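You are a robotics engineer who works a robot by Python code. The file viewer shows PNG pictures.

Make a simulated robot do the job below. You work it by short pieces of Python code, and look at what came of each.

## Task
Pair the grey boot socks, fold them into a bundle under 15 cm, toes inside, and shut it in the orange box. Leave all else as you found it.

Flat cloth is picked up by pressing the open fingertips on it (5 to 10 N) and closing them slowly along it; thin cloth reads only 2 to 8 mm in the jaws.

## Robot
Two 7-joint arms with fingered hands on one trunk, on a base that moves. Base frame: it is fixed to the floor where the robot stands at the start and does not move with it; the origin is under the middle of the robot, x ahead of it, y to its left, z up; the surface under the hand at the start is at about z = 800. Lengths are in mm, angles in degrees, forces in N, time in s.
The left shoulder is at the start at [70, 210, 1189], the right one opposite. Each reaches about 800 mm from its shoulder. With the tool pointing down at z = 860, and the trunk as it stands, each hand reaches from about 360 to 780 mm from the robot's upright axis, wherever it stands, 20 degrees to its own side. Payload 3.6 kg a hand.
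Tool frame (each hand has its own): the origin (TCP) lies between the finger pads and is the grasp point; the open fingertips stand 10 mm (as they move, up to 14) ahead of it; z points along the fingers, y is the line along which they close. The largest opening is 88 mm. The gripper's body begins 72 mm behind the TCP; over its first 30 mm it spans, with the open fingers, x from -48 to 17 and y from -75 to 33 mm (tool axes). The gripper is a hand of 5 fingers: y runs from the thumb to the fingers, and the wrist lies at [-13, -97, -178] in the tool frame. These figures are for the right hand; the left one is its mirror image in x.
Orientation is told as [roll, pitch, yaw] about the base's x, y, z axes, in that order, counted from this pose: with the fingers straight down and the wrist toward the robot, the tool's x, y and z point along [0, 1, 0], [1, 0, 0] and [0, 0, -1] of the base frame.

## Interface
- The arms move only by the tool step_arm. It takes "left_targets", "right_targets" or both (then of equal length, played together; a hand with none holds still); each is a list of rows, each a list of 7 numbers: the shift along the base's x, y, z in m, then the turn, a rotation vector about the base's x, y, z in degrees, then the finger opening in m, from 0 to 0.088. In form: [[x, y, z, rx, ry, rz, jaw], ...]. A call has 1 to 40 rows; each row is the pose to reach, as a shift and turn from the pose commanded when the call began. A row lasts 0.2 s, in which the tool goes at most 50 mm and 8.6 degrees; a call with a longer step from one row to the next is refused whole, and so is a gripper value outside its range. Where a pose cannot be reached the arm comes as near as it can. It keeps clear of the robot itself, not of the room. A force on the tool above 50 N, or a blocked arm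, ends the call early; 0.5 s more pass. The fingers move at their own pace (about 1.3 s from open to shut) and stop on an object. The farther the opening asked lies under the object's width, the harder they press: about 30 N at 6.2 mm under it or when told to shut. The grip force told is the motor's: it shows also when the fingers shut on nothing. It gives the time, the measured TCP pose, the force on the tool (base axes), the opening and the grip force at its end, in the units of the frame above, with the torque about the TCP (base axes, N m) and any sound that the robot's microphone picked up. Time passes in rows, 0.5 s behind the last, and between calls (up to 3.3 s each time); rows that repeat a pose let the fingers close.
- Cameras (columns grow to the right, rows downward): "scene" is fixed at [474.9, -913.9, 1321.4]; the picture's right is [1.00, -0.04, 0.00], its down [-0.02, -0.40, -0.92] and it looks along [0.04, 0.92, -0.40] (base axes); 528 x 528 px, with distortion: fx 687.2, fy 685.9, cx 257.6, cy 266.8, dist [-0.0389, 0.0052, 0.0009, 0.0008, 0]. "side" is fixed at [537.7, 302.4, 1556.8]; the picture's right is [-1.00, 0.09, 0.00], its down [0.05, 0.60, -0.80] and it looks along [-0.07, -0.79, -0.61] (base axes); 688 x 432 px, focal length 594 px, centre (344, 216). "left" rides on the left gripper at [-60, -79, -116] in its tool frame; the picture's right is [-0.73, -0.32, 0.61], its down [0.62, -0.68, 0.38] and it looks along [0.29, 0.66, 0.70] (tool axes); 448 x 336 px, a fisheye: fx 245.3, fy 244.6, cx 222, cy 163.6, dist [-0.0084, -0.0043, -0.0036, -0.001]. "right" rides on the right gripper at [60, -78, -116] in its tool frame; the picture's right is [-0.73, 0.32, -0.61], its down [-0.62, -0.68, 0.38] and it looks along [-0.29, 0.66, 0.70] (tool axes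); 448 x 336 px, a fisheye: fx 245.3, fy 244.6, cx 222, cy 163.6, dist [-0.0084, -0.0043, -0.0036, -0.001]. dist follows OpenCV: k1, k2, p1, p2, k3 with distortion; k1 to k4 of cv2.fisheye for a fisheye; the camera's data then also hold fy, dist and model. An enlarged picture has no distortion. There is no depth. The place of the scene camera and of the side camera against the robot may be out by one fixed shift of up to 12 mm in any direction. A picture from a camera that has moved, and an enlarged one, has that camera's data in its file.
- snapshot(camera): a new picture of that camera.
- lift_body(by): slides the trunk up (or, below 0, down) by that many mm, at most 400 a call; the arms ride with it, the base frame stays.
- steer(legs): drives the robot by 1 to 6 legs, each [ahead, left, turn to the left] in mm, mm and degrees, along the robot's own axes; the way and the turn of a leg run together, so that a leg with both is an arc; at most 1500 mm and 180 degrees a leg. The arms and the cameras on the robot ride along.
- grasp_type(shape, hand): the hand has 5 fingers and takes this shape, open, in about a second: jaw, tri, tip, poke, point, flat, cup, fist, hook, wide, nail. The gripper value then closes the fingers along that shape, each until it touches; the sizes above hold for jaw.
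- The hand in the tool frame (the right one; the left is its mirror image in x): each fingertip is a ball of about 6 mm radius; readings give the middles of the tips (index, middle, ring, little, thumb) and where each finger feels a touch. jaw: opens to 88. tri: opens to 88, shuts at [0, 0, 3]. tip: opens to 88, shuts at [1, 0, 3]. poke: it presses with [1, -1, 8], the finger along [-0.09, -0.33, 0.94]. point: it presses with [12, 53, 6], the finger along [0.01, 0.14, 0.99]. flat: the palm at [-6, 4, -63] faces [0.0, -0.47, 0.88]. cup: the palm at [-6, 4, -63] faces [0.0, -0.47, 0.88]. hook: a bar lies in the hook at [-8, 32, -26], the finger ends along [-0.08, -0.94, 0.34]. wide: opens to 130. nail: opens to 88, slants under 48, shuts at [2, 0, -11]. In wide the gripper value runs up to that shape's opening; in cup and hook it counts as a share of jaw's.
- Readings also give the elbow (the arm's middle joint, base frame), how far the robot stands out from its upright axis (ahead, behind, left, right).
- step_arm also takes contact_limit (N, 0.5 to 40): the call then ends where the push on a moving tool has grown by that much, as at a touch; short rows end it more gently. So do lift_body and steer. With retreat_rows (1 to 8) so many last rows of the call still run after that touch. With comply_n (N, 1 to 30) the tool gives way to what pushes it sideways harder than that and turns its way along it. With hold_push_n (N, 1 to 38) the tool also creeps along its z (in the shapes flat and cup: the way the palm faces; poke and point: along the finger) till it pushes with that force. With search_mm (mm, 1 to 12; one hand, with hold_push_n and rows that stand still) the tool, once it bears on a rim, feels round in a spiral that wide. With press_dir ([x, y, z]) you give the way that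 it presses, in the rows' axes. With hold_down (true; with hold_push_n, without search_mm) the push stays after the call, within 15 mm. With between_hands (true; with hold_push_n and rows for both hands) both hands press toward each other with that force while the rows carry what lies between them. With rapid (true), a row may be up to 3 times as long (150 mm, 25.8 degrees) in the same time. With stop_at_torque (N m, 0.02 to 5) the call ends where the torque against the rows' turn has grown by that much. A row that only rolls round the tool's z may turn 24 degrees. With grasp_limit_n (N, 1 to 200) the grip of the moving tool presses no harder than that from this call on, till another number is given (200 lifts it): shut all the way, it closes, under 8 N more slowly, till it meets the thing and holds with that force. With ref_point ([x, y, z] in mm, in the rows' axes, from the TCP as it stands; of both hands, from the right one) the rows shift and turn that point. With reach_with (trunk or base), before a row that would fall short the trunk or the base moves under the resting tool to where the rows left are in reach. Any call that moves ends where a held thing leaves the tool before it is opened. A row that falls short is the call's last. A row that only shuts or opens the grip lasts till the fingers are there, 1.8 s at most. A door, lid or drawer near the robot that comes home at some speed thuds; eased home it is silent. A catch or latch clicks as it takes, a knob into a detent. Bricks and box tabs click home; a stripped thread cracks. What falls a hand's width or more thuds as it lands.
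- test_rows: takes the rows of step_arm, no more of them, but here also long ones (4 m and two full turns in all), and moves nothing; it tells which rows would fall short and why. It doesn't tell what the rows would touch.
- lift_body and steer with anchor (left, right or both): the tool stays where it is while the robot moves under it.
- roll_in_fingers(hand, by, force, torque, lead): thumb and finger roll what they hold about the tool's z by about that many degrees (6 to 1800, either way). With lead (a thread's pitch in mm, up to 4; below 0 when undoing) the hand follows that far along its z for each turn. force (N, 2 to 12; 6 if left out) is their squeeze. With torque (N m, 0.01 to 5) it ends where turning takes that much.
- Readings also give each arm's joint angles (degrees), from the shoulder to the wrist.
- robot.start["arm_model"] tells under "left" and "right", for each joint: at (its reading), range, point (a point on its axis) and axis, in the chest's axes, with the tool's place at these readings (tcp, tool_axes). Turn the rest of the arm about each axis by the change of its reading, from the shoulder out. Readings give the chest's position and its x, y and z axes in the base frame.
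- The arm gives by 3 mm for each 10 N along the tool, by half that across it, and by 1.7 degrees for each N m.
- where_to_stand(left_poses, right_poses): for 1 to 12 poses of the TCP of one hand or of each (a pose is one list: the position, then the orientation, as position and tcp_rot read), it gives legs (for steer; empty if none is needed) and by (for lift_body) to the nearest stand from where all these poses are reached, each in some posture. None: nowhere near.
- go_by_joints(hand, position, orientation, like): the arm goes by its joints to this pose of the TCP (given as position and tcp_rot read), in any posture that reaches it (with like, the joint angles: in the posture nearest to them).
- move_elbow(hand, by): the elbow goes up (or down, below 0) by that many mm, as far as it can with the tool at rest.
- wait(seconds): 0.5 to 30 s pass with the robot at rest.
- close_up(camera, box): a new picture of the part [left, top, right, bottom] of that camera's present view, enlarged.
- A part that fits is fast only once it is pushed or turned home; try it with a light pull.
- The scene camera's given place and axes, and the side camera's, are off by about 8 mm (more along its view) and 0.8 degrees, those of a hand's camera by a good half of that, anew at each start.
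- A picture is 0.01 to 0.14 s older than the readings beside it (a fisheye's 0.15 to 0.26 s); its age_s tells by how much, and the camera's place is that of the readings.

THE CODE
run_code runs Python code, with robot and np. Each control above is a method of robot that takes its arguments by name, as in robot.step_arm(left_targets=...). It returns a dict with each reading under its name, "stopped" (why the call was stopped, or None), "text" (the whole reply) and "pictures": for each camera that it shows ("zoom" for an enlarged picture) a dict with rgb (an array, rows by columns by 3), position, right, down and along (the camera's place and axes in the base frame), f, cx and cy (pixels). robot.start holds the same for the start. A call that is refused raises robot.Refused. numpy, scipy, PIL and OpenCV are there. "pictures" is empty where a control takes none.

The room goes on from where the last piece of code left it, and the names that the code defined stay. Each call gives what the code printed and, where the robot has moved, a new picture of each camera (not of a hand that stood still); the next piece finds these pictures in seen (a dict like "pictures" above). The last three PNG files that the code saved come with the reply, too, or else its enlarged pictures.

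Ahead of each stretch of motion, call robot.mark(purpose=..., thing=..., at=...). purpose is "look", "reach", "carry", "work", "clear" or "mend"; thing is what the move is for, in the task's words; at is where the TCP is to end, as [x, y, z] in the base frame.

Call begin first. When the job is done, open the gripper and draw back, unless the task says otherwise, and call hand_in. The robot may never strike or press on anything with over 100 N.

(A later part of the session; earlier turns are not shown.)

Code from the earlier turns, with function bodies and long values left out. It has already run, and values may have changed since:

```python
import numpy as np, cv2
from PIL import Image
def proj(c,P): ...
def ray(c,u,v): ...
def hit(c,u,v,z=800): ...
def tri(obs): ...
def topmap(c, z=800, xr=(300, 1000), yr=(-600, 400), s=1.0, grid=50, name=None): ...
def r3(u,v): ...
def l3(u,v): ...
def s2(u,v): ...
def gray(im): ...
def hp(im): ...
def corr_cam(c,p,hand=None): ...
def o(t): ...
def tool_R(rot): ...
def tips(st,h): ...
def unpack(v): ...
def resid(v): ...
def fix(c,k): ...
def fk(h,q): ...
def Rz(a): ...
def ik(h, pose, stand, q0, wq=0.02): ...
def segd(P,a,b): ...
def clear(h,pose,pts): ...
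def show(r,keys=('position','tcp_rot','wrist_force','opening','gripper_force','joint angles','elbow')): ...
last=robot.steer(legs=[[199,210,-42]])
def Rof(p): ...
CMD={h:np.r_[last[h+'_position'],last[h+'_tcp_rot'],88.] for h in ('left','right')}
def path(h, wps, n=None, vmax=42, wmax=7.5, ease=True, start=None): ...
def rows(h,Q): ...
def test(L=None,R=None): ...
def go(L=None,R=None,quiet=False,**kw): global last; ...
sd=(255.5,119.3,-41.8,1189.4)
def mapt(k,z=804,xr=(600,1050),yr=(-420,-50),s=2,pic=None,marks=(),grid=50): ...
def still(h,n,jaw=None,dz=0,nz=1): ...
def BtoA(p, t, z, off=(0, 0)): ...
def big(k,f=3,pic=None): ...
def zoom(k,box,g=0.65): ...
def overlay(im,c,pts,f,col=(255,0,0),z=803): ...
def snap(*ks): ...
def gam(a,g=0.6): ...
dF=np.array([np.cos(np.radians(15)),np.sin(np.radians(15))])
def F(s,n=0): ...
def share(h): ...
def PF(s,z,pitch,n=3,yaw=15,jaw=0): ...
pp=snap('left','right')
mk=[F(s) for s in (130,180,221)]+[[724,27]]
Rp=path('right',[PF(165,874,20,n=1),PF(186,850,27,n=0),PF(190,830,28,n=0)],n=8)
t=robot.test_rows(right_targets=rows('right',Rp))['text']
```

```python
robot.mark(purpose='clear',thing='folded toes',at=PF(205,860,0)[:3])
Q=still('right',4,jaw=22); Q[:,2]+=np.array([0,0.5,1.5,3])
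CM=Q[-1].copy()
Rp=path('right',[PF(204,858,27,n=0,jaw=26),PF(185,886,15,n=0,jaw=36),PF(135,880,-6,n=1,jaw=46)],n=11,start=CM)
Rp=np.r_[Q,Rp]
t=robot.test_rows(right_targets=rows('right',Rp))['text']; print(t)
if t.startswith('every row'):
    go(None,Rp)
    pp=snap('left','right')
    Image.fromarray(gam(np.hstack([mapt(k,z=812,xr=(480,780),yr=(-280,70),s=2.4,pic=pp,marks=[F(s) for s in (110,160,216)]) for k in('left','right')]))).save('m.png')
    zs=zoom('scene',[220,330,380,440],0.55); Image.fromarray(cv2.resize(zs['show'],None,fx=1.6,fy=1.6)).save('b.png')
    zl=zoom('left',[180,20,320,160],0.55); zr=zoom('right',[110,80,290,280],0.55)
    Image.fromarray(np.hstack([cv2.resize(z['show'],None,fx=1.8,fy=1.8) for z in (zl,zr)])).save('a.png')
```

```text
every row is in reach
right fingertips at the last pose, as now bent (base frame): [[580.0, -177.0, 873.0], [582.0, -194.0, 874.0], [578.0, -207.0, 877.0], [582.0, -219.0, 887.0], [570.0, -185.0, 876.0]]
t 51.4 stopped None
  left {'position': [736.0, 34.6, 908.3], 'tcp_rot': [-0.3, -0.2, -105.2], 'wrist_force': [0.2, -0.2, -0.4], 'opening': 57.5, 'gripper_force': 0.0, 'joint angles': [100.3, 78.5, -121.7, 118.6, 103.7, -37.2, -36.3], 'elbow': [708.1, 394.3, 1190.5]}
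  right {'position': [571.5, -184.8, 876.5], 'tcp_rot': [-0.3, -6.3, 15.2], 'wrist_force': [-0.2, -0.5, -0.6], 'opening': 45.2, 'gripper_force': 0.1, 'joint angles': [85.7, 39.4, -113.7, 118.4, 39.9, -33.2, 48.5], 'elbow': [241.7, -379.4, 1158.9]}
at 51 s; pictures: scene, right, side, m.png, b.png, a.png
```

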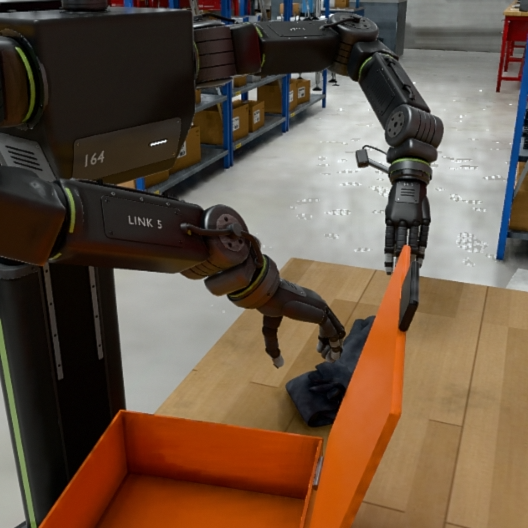

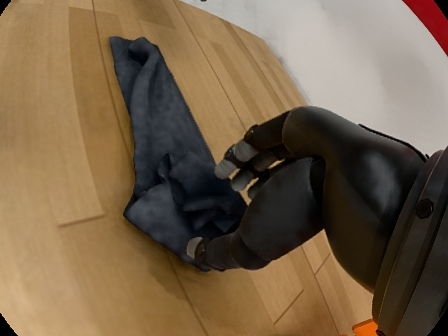

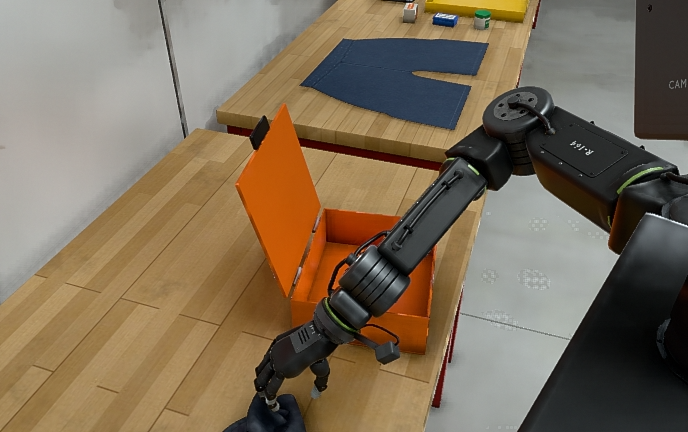

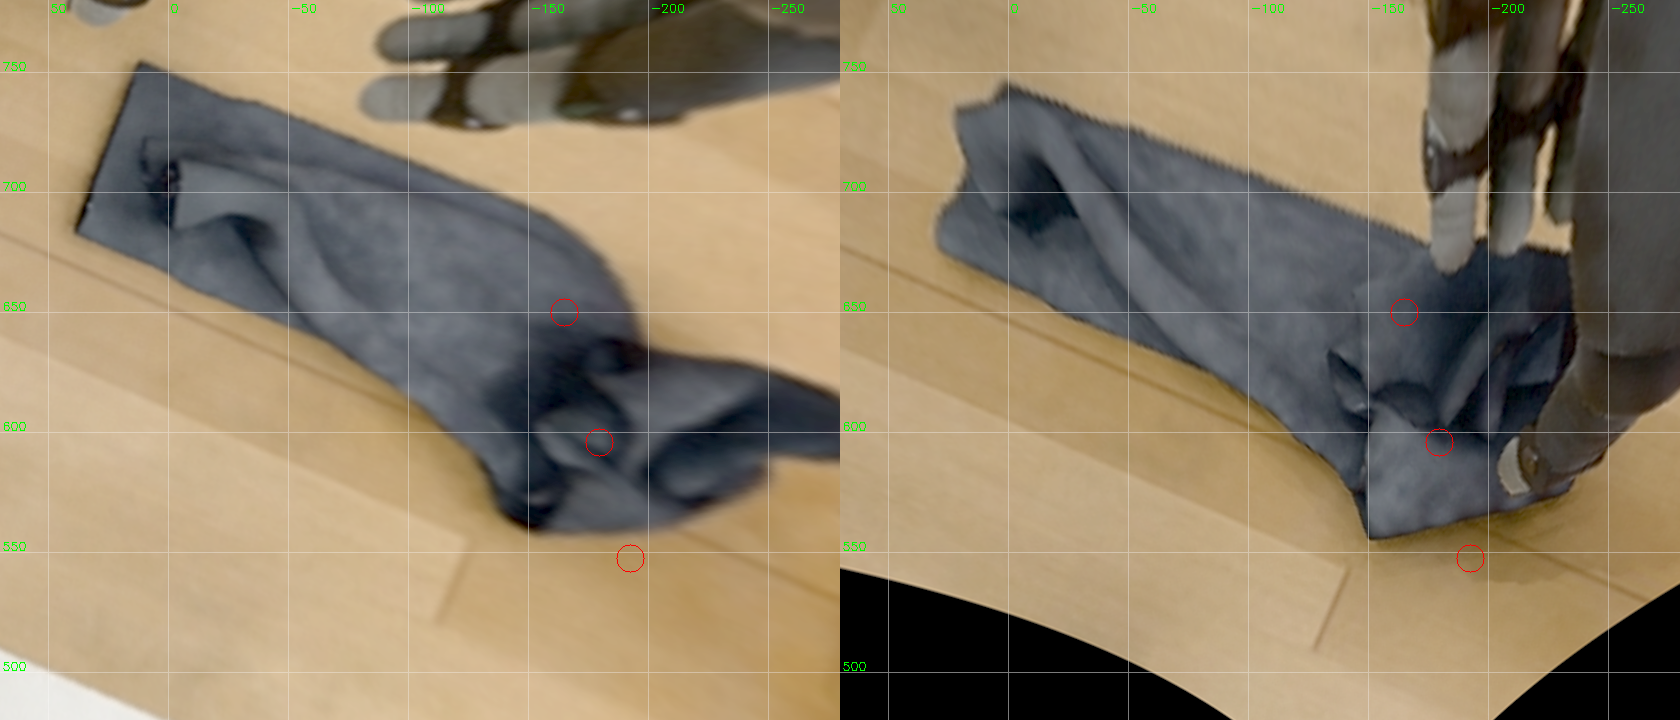

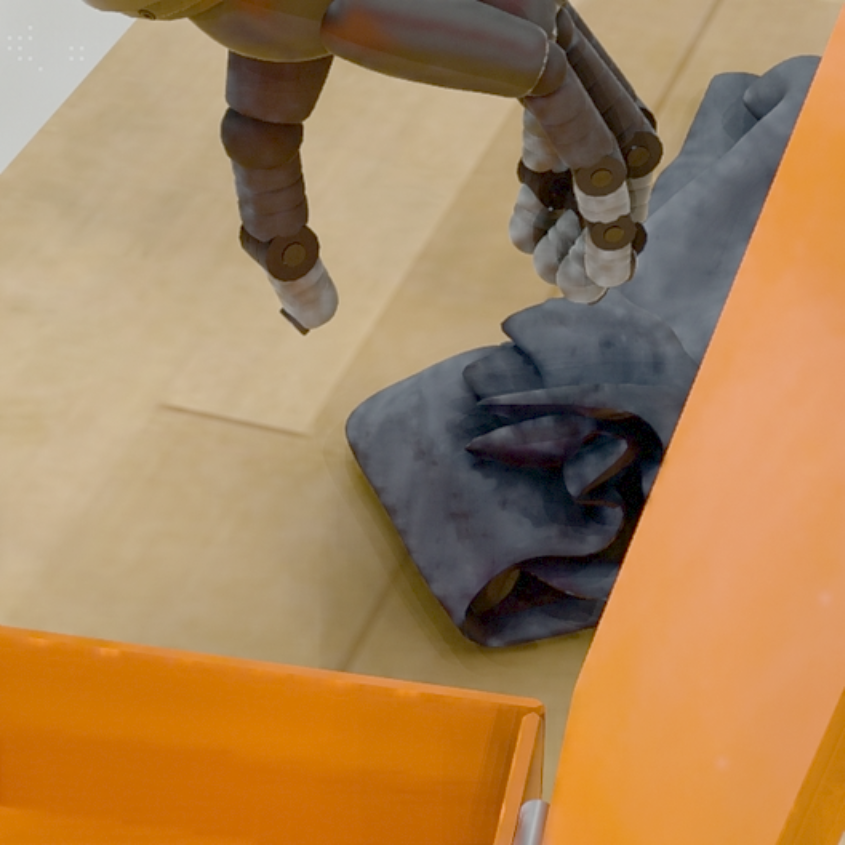

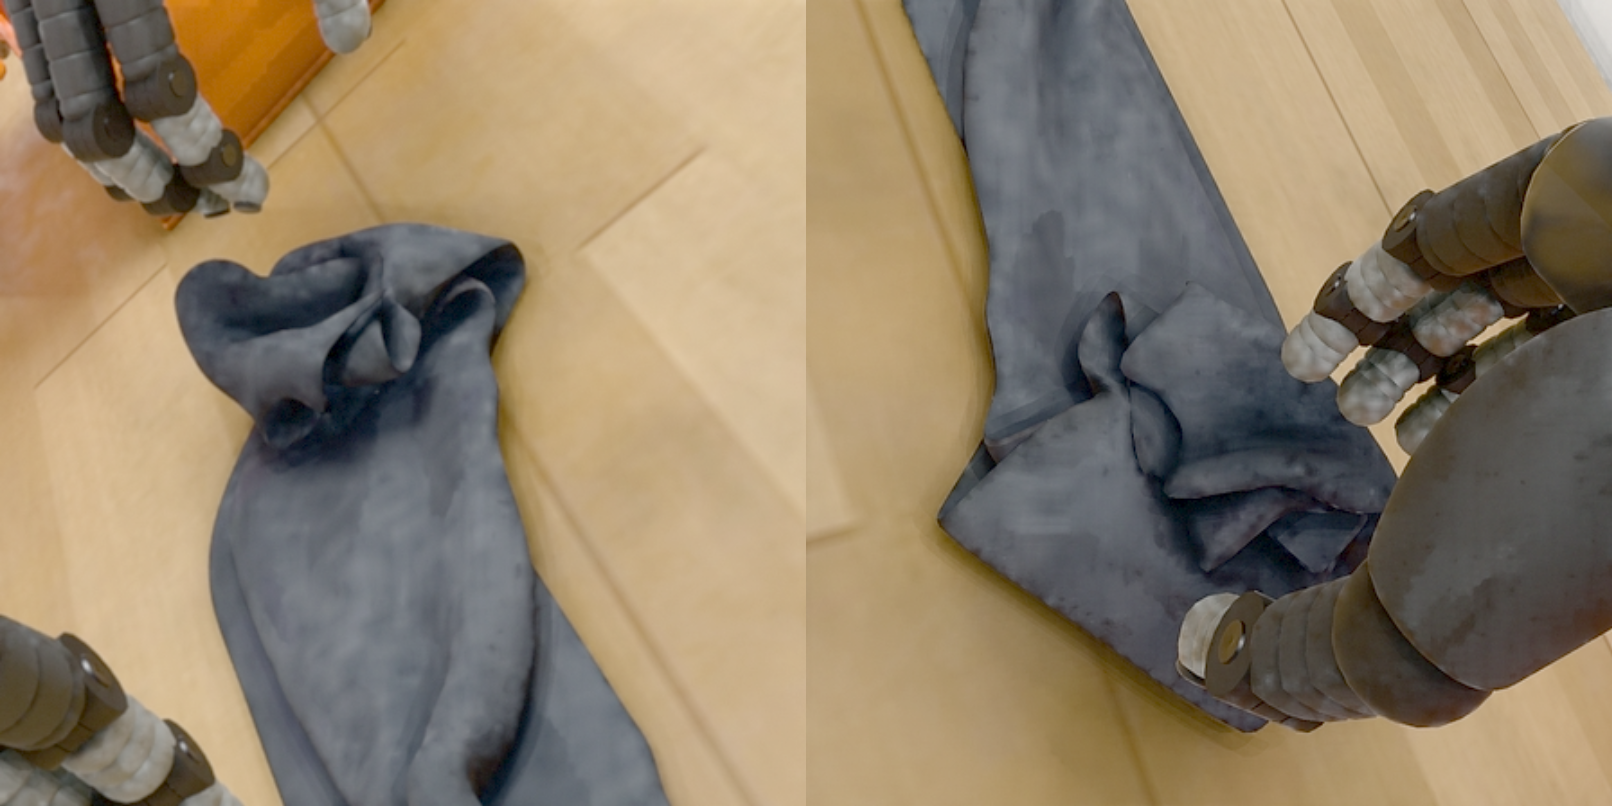

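```python
robot.mark(purpose='reach',thing='folded toe end of the socks',at=PF(139,812,0,n=-3)[:3])
Rp=path('right',[PF(137,848,-9,n=-3,jaw=44),PF(139,824,-9,n=-3,jaw=44)],n=5)
go(None,Rp)
go(None,still('right',8,dz=-5,nz=2),hold_push_n=7); share('right'); print(tips(last,'right').round(1))
zs=zoom('scene',[220,330,380,440],0.55); Image.fromarray(cv2.resize(zs['show'],None,fx=1.6,fy=1.6)).save('b.png')
zl=zoom('left',[180,20,320,160],0.55); zr=zoom('right',[110,80,290,280],0.55)
Image.fromarray(np.hstack([cv2.resize(z['show'],None,fx=1.8,fy=1.8) for z in (zl,zr)])).save('a.png')
```

```text
t 52.9 stopped None
  left {'position': [736.2, 34.7, 908.2], 'tcp_rot': [-0.3, -0.2, -105.2], 'wrist_force': [0.8, -0.1, 0.1], 'opening': 57.5, 'gripper_force': 0.1, 'joint angles': [100.3, 78.4, -121.7, 118.6, 103.7, -37.2, -36.3], 'elbow': [709.7, 392.2, 1189.8]}
  right {'position': [575.8, -186.9, 820.1], 'tcp_rot': [-0.1, -9.3, 15.1], 'wrist_force': [-1.0, -0.2, 0.4], 'opening': 44.7, 'gripper_force': 0.0, 'joint angles': [73.4, 39.1, -110.5, 111.2, 28.1, -27.9, 49.7], 'elbow': [232.2, -374.8, 1106.5]}
t 55.1 stopped None
  left {'position': [736.0, 34.8, 908.3], 'tcp_rot': [-0.3, -0.2, -105.2], 'wrist_force': [0.7, 0.0, 0.4], 'opening': 57.5, 'gripper_force': 0.1, 'joint angles': [100.2, 78.3, -121.7, 118.4, 103.8, -37.2, -36.4], 'elbow': [709.7, 392.2, 1189.8]}
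  right {'position': [577.2, -188.1, 815.2], 'tcp_rot': [-0.2, -9.7, 15.1], 'wrist_force': [-1.1, -0.5, 7.3], 'opening': 44.5, 'gripper_force': 0.1, 'joint angles': [72.2, 39.0, -110.0, 110.3, 26.9, -27.4, 49.7], 'elbow': [229.9, -369.3, 1100.3]}
   left_mean force [-0.01, 0.17, 0.14]
   right_mean force [-0.82, 0.1, 5.65]
force tool [-0.2  0.1 -7.4] torque tool [-0.152 -0.046 -0.038] centre of push x,y (mm) -6.2 20.6
[[ 602.6 -176.1  817.3]
 [ 606.5 -190.5  816.4]
 [ 609.8 -203.   820.1]
 [ 613.5 -213.9  829.9]
 [ 550.  -196.1  808. ]]
at 55 s; pictures: scene, right, side, b.png, a.png
```

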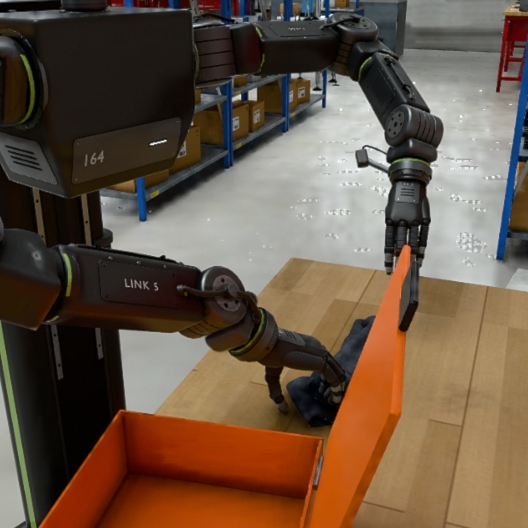

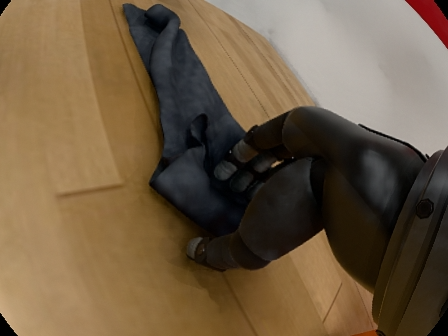

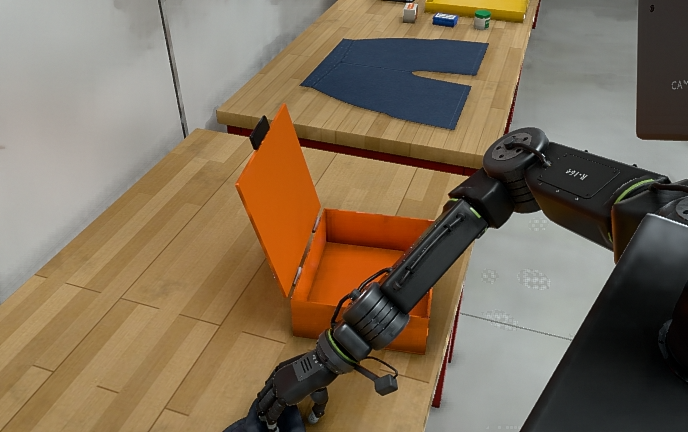

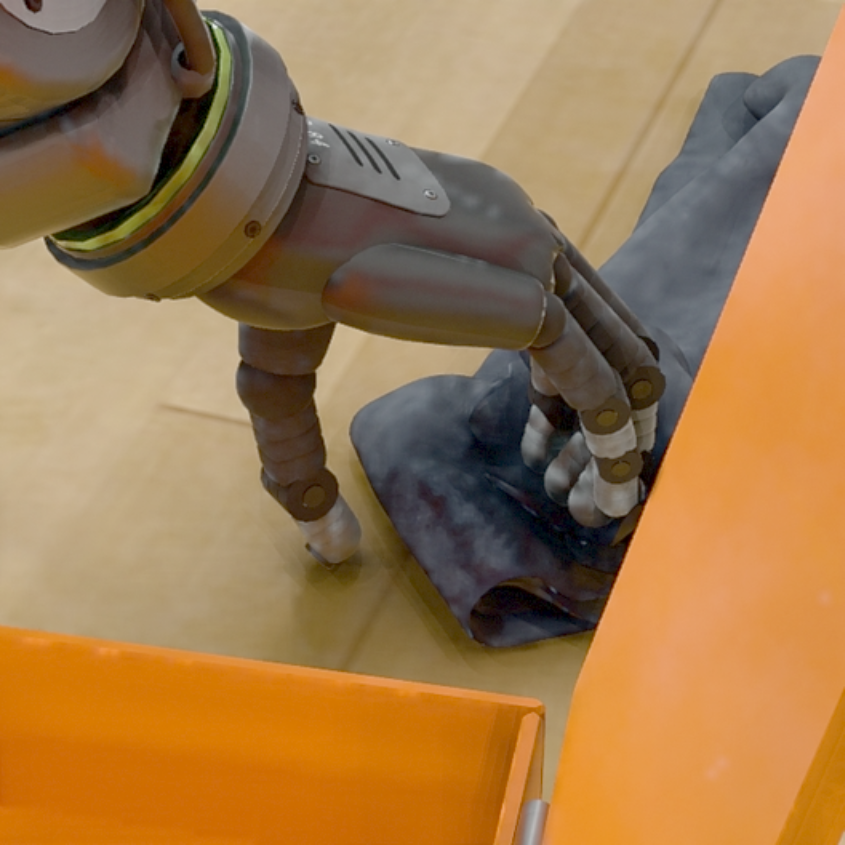

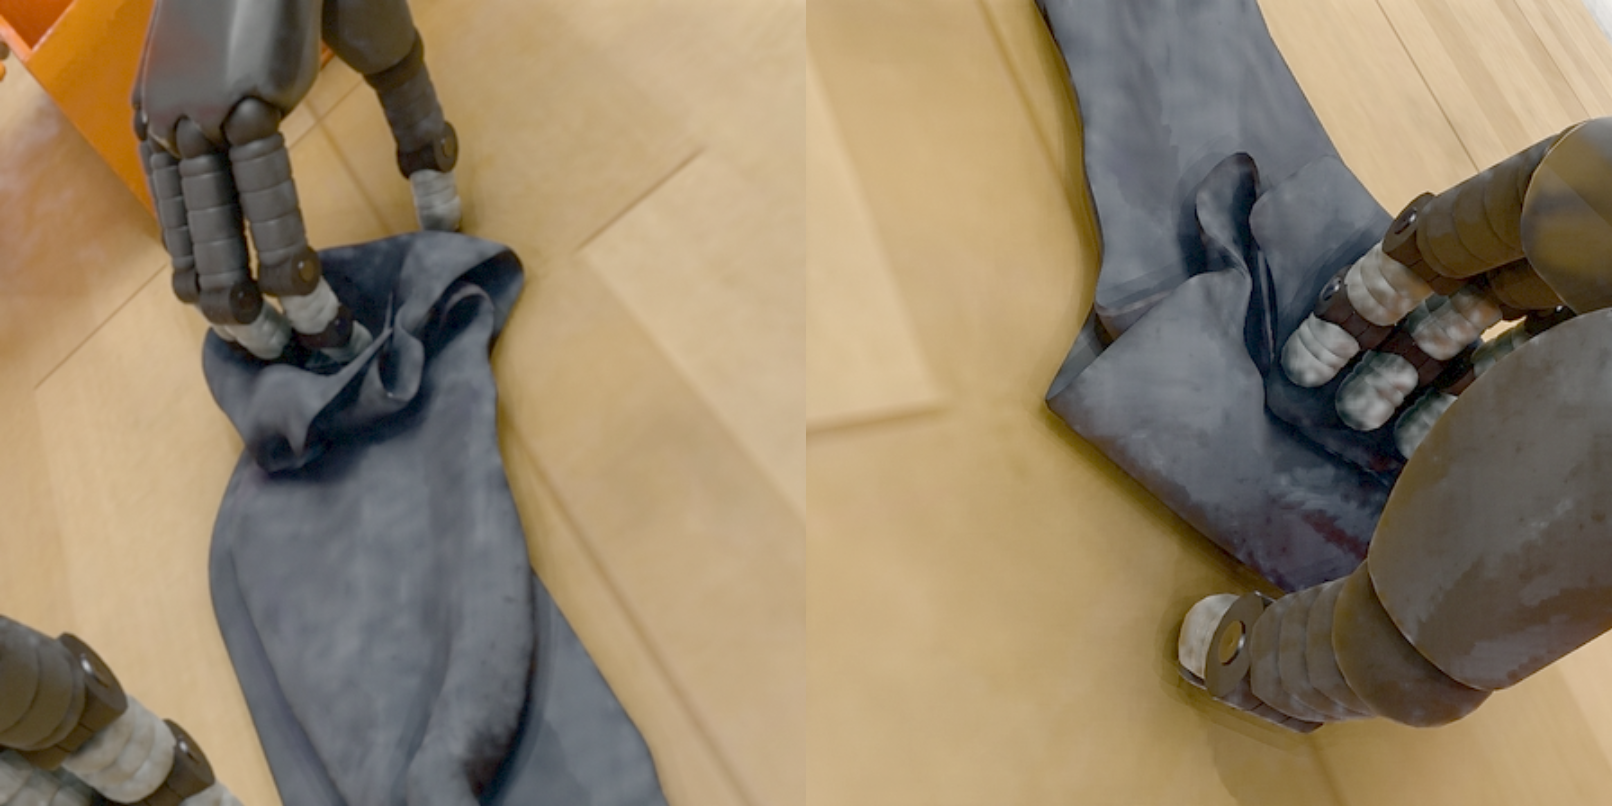

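```python
n=14
Q=np.tile(CMD['right'],(n,1))
Q[:,6]=np.r_[np.linspace(44,0,13)[1:],0,0]
k=np.clip(np.arange(1,n+1)/10,0,1)
Q[:,4]=-9-1.5*np.minimum(np.arange(1,n+1)/2,1)-11*k**1.5
Q[:,:2]+=np.outer(k,dF*14)
t=robot.test_rows(right_targets=rows('right',Q))['text']; print(t)
if t.startswith('every row'):
    robot.mark(purpose='work',thing='pinch the folded toe end',at=list(Q[-1,:3]))
    go(None,Q,hold_push_n=7); share('right'); print(tips(last,'right').round(1))
    zs=zoom('scene',[220,330,380,440],0.55); Image.fromarray(cv2.resize(zs['show'],None,fx=1.6,fy=1.6)).save('b.png')
    zl=zoom('left',[180,20,320,160],0.55); zr=zoom('right',[110,80,290,280],0.55)
    Image.fromarray(np.hstack([cv2.resize(z['show'],None,fx=1.8,fy=1.8) for z in (zl,zr)])).save('a.png')
```

```text
every row is in reach
right fingertips at the last pose, as now bent (base frame): [[615.0, -172.0, 821.0], [619.0, -186.0, 821.0], [621.0, -199.0, 823.0], [623.0, -211.0, 833.0], [565.0, -191.0, 800.0]]
t 58.6 stopped None
  left {'position': [736.0, 34.9, 908.3], 'tcp_rot': [-0.3, -0.2, -105.2], 'wrist_force': [-0.6, -0.6, -0.1], 'opening': 57.5, 'gripper_force': 0.0, 'joint angles': [100.2, 78.3, -121.7, 118.4, 103.8, -37.2, -36.4], 'elbow': [709.7, 392.2, 1189.8]}
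  right {'position': [590.4, -183.1, 815.3], 'tcp_rot': [-0.4, -22.2, 15.3], 'wrist_force': [0.5, -0.4, 8.5], 'opening': 8.5, 'gripper_force': 29.8, 'joint angles': [56.7, 42.3, -96.7, 108.4, 9.2, -19.6, 53.2], 'elbow': [195.1, -357.3, 1051.9]}
   left_mean force [-0.25, 0.11, -0.18]
   right_mean force [0.4, 0.17, 7.25]
force tool [-0.6  3.6 -7.7] torque tool [-0.121 -0.035 -0.056] centre of push x,y (mm) -4.5 15.6
[[ 602.2 -172.9  816.9]
 [ 605.9 -189.8  817.2]
 [ 603.2 -203.2  817.4]
 [ 602.4 -216.9  826.6]
 [ 587.3 -182.3  815.4]]
at 59 s; pictures: scene, right, side, b.png, a.png
```

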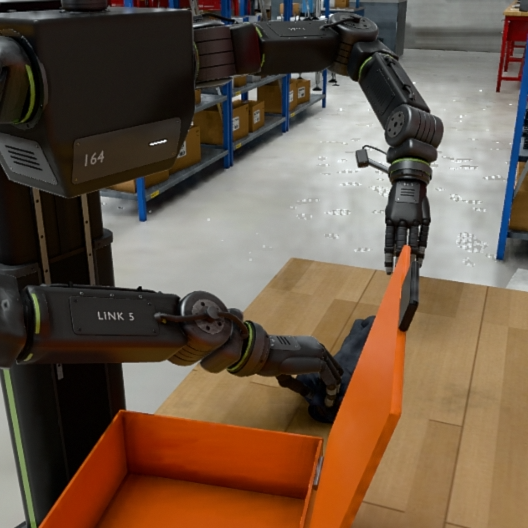

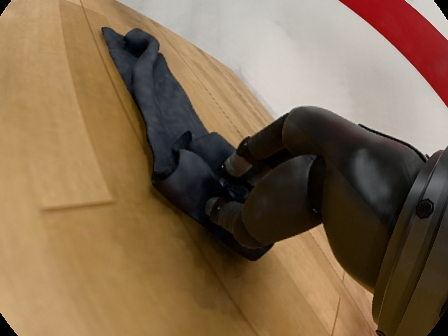

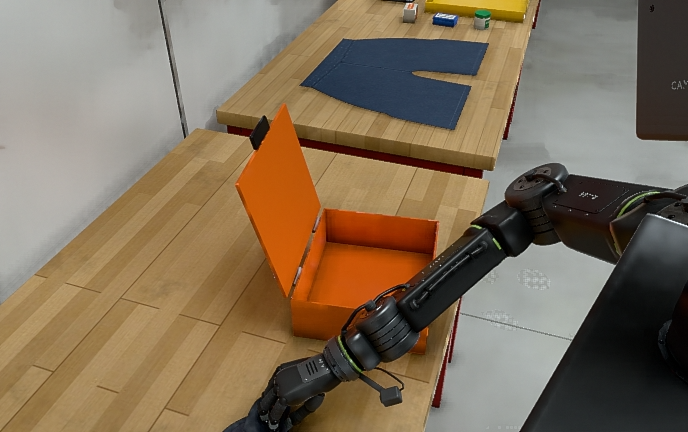

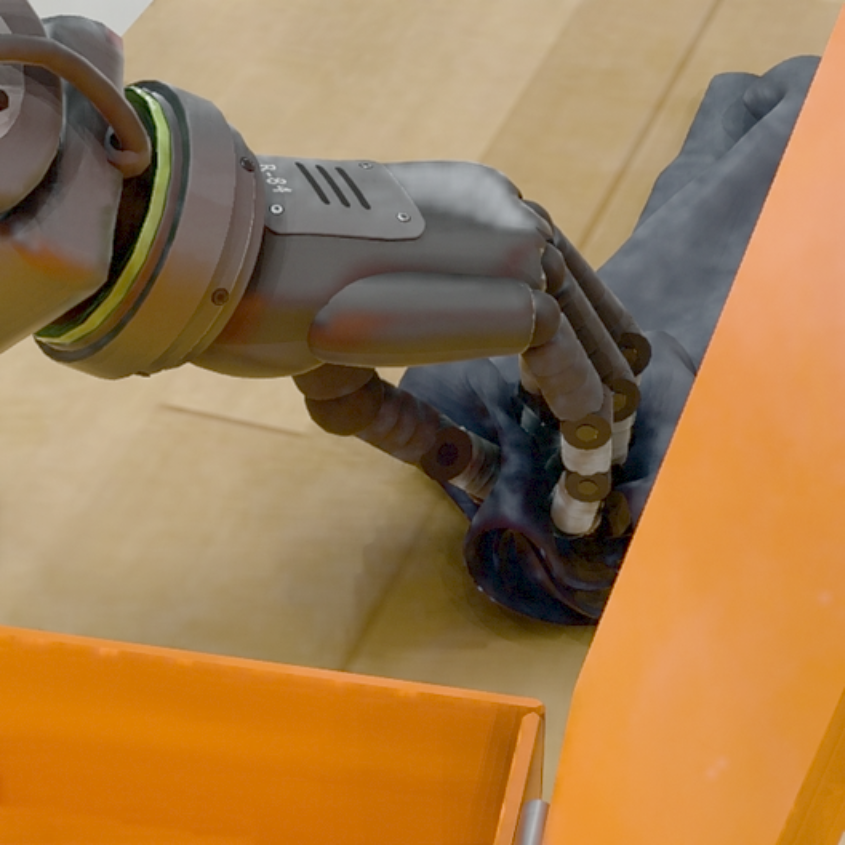

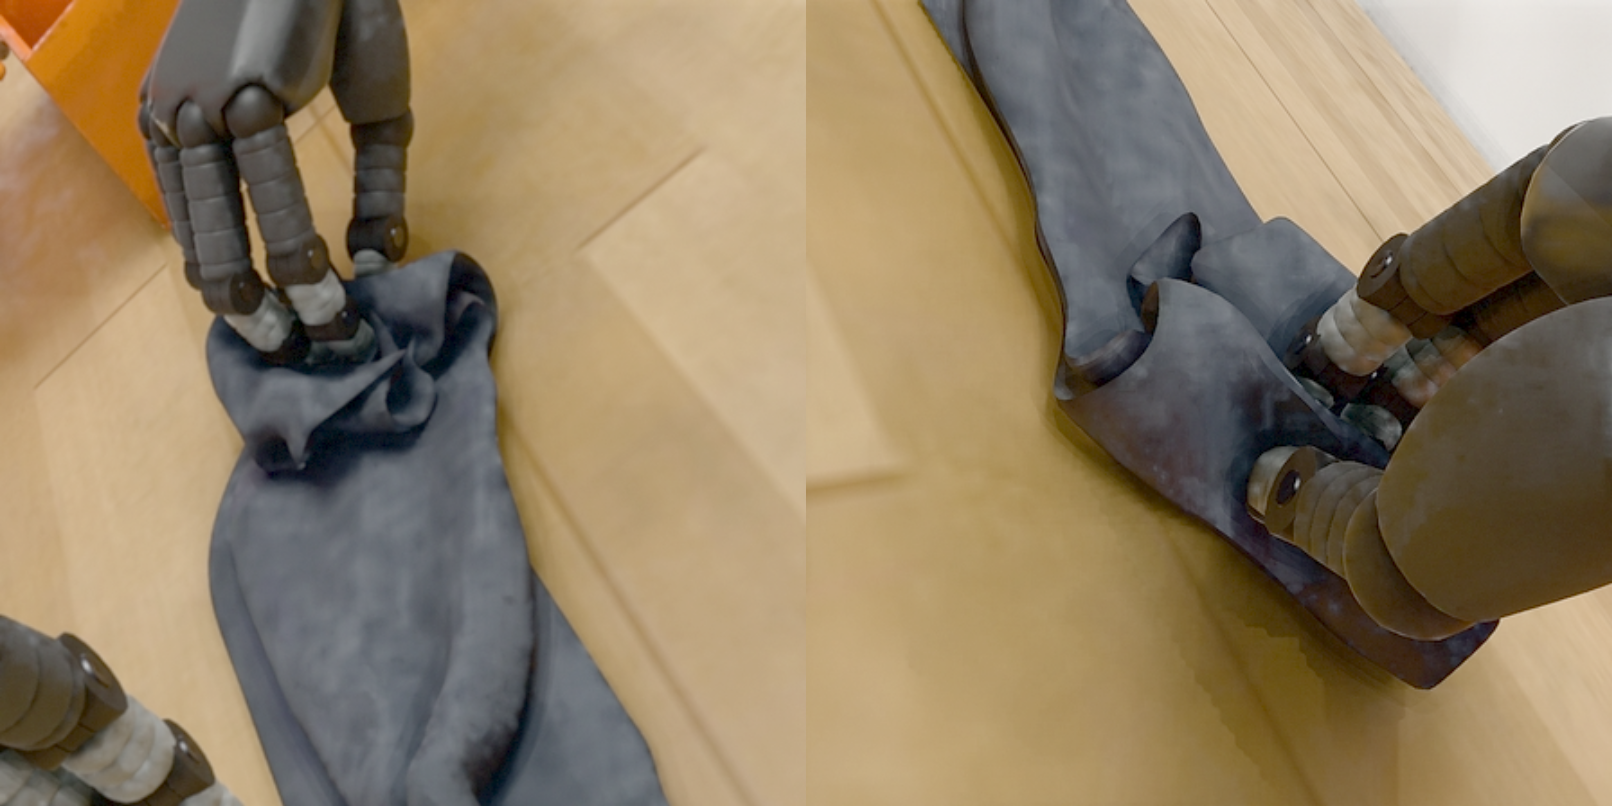

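```python
dL=np.array([np.cos(np.radians(70)),np.sin(np.radians(70))]); nL=np.array([dL[1],-dL[0]]) # nL: outward
Hh=np.array([651,-168.])
def G(a,b=0): return Hh+a*dL+b*nL
CMD['right'][6]=0
W1=[[597,-179,845,0,-12,20,0],[612,-166,872,0,3,31,0],[634,-148,884,0,17,44,0]]
g=G(54,0)
W2=[[656,-130,874,0,30,58,0],[g[0]-1,g[1]-1,854,0,38,66,0],[g[0],g[1],838,0,42,68,0]]
Rp=path('right',W1+W2,n=22)
t=robot.test_rows(right_targets=rows('right',Rp))['text']; print(t)
q=np.array(last['right_joint angles'])
for p in Rp[::3]:
    q,e1,e2,pts=ik('right',p,sd,q); print(p.round(),q.round(),round(e1,1),pts[3].round(),min(int(x) for k,x in clear('right',p,pts).items()))
if t.startswith('every row'):
    robot.mark(purpose='work',thing='fold the foot over the heel onto the leg',at=[g[0],g[1],838])
    go(None,path('right',W1,n=10))
    zs=zoom('scene',[240,300,400,440],0.55); Image.fromarray(cv2.resize(zs['show'],None,fx=1.6,fy=1.6)).save('b.png')
    zl=zoom('left',[160,0,320,160],0.55); zr=zoom('right',[110,80,290,280],0.55)
    Image.fromarray(np.hstack([cv2.resize(z['show'],None,fx=1.8,fy=1.8) for z in (zl,zr)])).save('a.png')
```

```text
every row is in reach
right fingertips at the last pose, as now bent (base frame): [[667.0, -109.0, 823.0], [682.0, -115.0, 824.0], [693.0, -122.0, 830.0], [708.0, -120.0, 838.0], [668.0, -118.0, 837.0]]
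[ 592. -182.  822.    0.  -20.   16.    0.] [  61.   41. -100.  109.   14.  -21.   52.] 0.0 [ 211. -365. 1066.] 111
[ 597. -179.  845.    0.  -12.   20.    0.] [  79.   36. -113.  110.   33.  -23.   47.] 0.0 [ 255. -376. 1127.] 110
[ 606. -171.  865.    0.   -2.   27.    0.] [  96.   24. -127.  106.   62.  -19.   33.] 0.0 [ 316. -357. 1206.] 113
[ 620. -159.  879.    0.    9.   36.    0.] [  95.   18. -118.   98.   91.  -35.    0.] 0.0 [ 345. -340. 1201.] 114
[ 637. -145.  884.    0.   19.   46.    0.] [  94.    9. -115.   87.  100.  -49.  -14.] 0.0 [ 386. -306. 1198.] 125
[ 653. -133.  876.    0.   28.   56.    0.] [  92.   -2. -115.   76.  103.  -58.  -25.] 0.0 [ 422. -264. 1190.] 144
[ 666. -120.  861.    0.   36.   64.    0.] [  90.  -11. -117.   66.  103.  -65.  -32.] 0.0 [ 447. -222. 1177.] 168
[ 669. -117.  838.    0.   42.   68.    0.] [  87.  -17. -120.   58.  101.  -67.  -36.] 0.0 [ 459. -190. 1159.] 187
t 61.2 stopped None
  left {'position': [735.7, 35.6, 905.9], 'tcp_rot': [-0.3, -0.2, -105.2], 'wrist_force': [0.1, 0.6, 0.0], 'opening': 57.5, 'gripper_force': 0.0, 'joint angles': [100.2, 78.4, -121.7, 118.7, 103.5, -37.1, -36.2], 'elbow': [707.5, 392.1, 1190.1]}
  right {'position': [633.6, -147.2, 880.8], 'tcp_rot': [0.0, 16.7, 44.1], 'wrist_force': [0.0, 0.0, -0.9], 'opening': 6.0, 'gripper_force': 30.1, 'joint angles': [97.2, 9.5, -119.6, 89.0, 103.8, -42.2, -13.7], 'elbow': [374.1, -307.1, 1216.0]}
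at 61 s; pictures: scene, right, side, b.png, a.png
```

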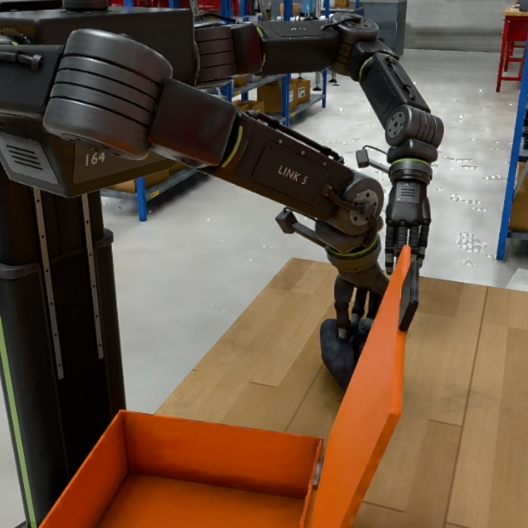

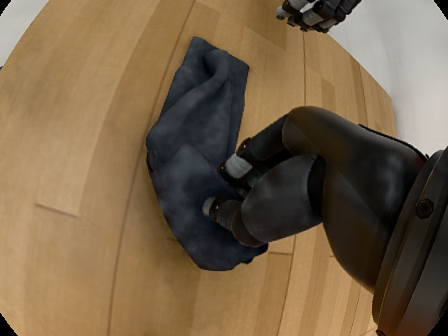

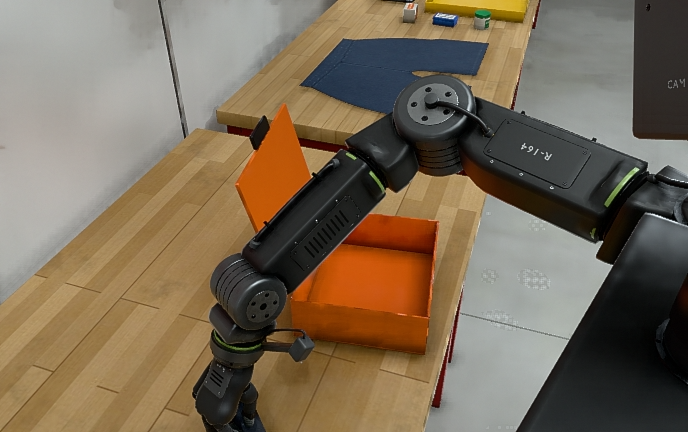

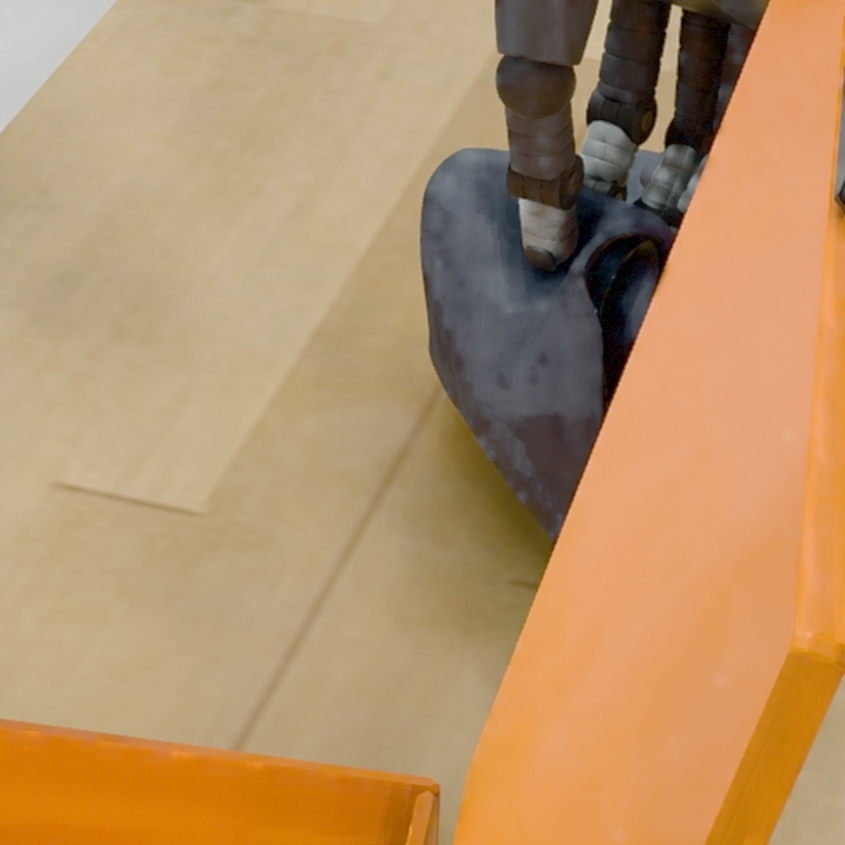

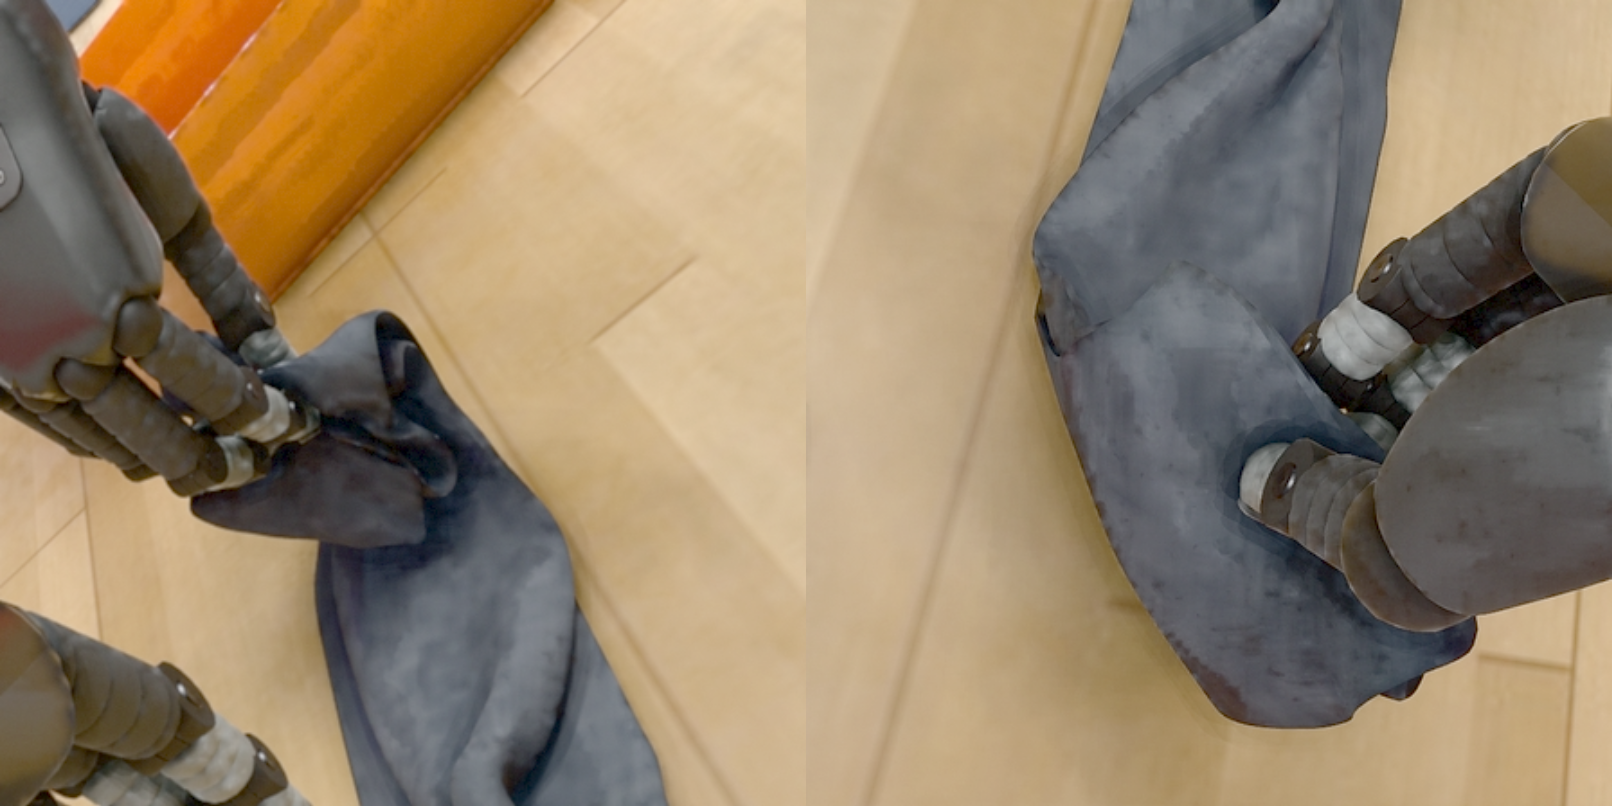

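```python
pp=snap('left')
m_before=gam(mapt('left',z=804,xr=(560,780),yr=(-230,70),s=2.4,pic=pp,marks=[G(a) for a in (0,65,200)]))
def PG(a,b,z,pitch,yaw,jaw=0):
    g=G(a,b); return [g[0],g[1],z,0,pitch,yaw,jaw]
Rp=path('right',[PG(28,-7,868,28,57),PG(45,-3,850,37,65),PG(65,-2,836,43,68)],n=10)
t=robot.test_rows(right_targets=rows('right',Rp))['text']; print(t)
if t.startswith('every row'):
    go(None,Rp)
    pp=snap('left','right')
    Image.fromarray(np.hstack([m_before]+[gam(mapt(k,z=804,xr=(560,780),yr=(-230,70),s=2.4,pic=pp,marks=[G(a) for a in (0,65,200)])) for k in ('right',)])).save('m.png')
    zs=zoom('scene',[270,300,420,430],0.55); Image.fromarray(cv2.resize(zs['show'],None,fx=1.6,fy=1.6)).save('b.png')
    zl=zoom('left',[160,50,320,210],0.55); zr=zoom('right',[100,100,300,320],0.55)
    Image.fromarray(np.hstack([cv2.resize(z['show'],None,fx=1.8,fy=1.8) for z in (zl,zr)])).save('a.png')
```

```text
every row is in reach
right fingertips at the last pose, as now bent (base frame): [[669.0, -99.0, 822.0], [683.0, -105.0, 823.0], [694.0, -112.0, 830.0], [709.0, -110.0, 836.0], [668.0, -107.0, 834.0]]
t 64.0 stopped None
  left {'position': [735.7, 35.6, 905.9], 'tcp_rot': [-0.3, -0.2, -105.2], 'wrist_force': [-0.6, -0.6, 0.7], 'opening': 57.5, 'gripper_force': 0.1, 'joint angles': [100.2, 78.4, -121.6, 118.7, 103.4, -37.2, -35.9], 'elbow': [709.0, 394.3, 1189.0]}
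  right {'position': [671.9, -106.2, 833.2], 'tcp_rot': [0.4, 42.5, 68.3], 'wrist_force': [-0.2, -0.3, 0.0], 'opening': 5.2, 'gripper_force': 29.8, 'joint angles': [81.2, -16.7, -112.7, 56.0, 90.9, -73.2, -35.1], 'elbow': [452.7, -183.3, 1136.2]}
at 64 s; pictures: scene, right, side, m.png, b.png, a.png
```

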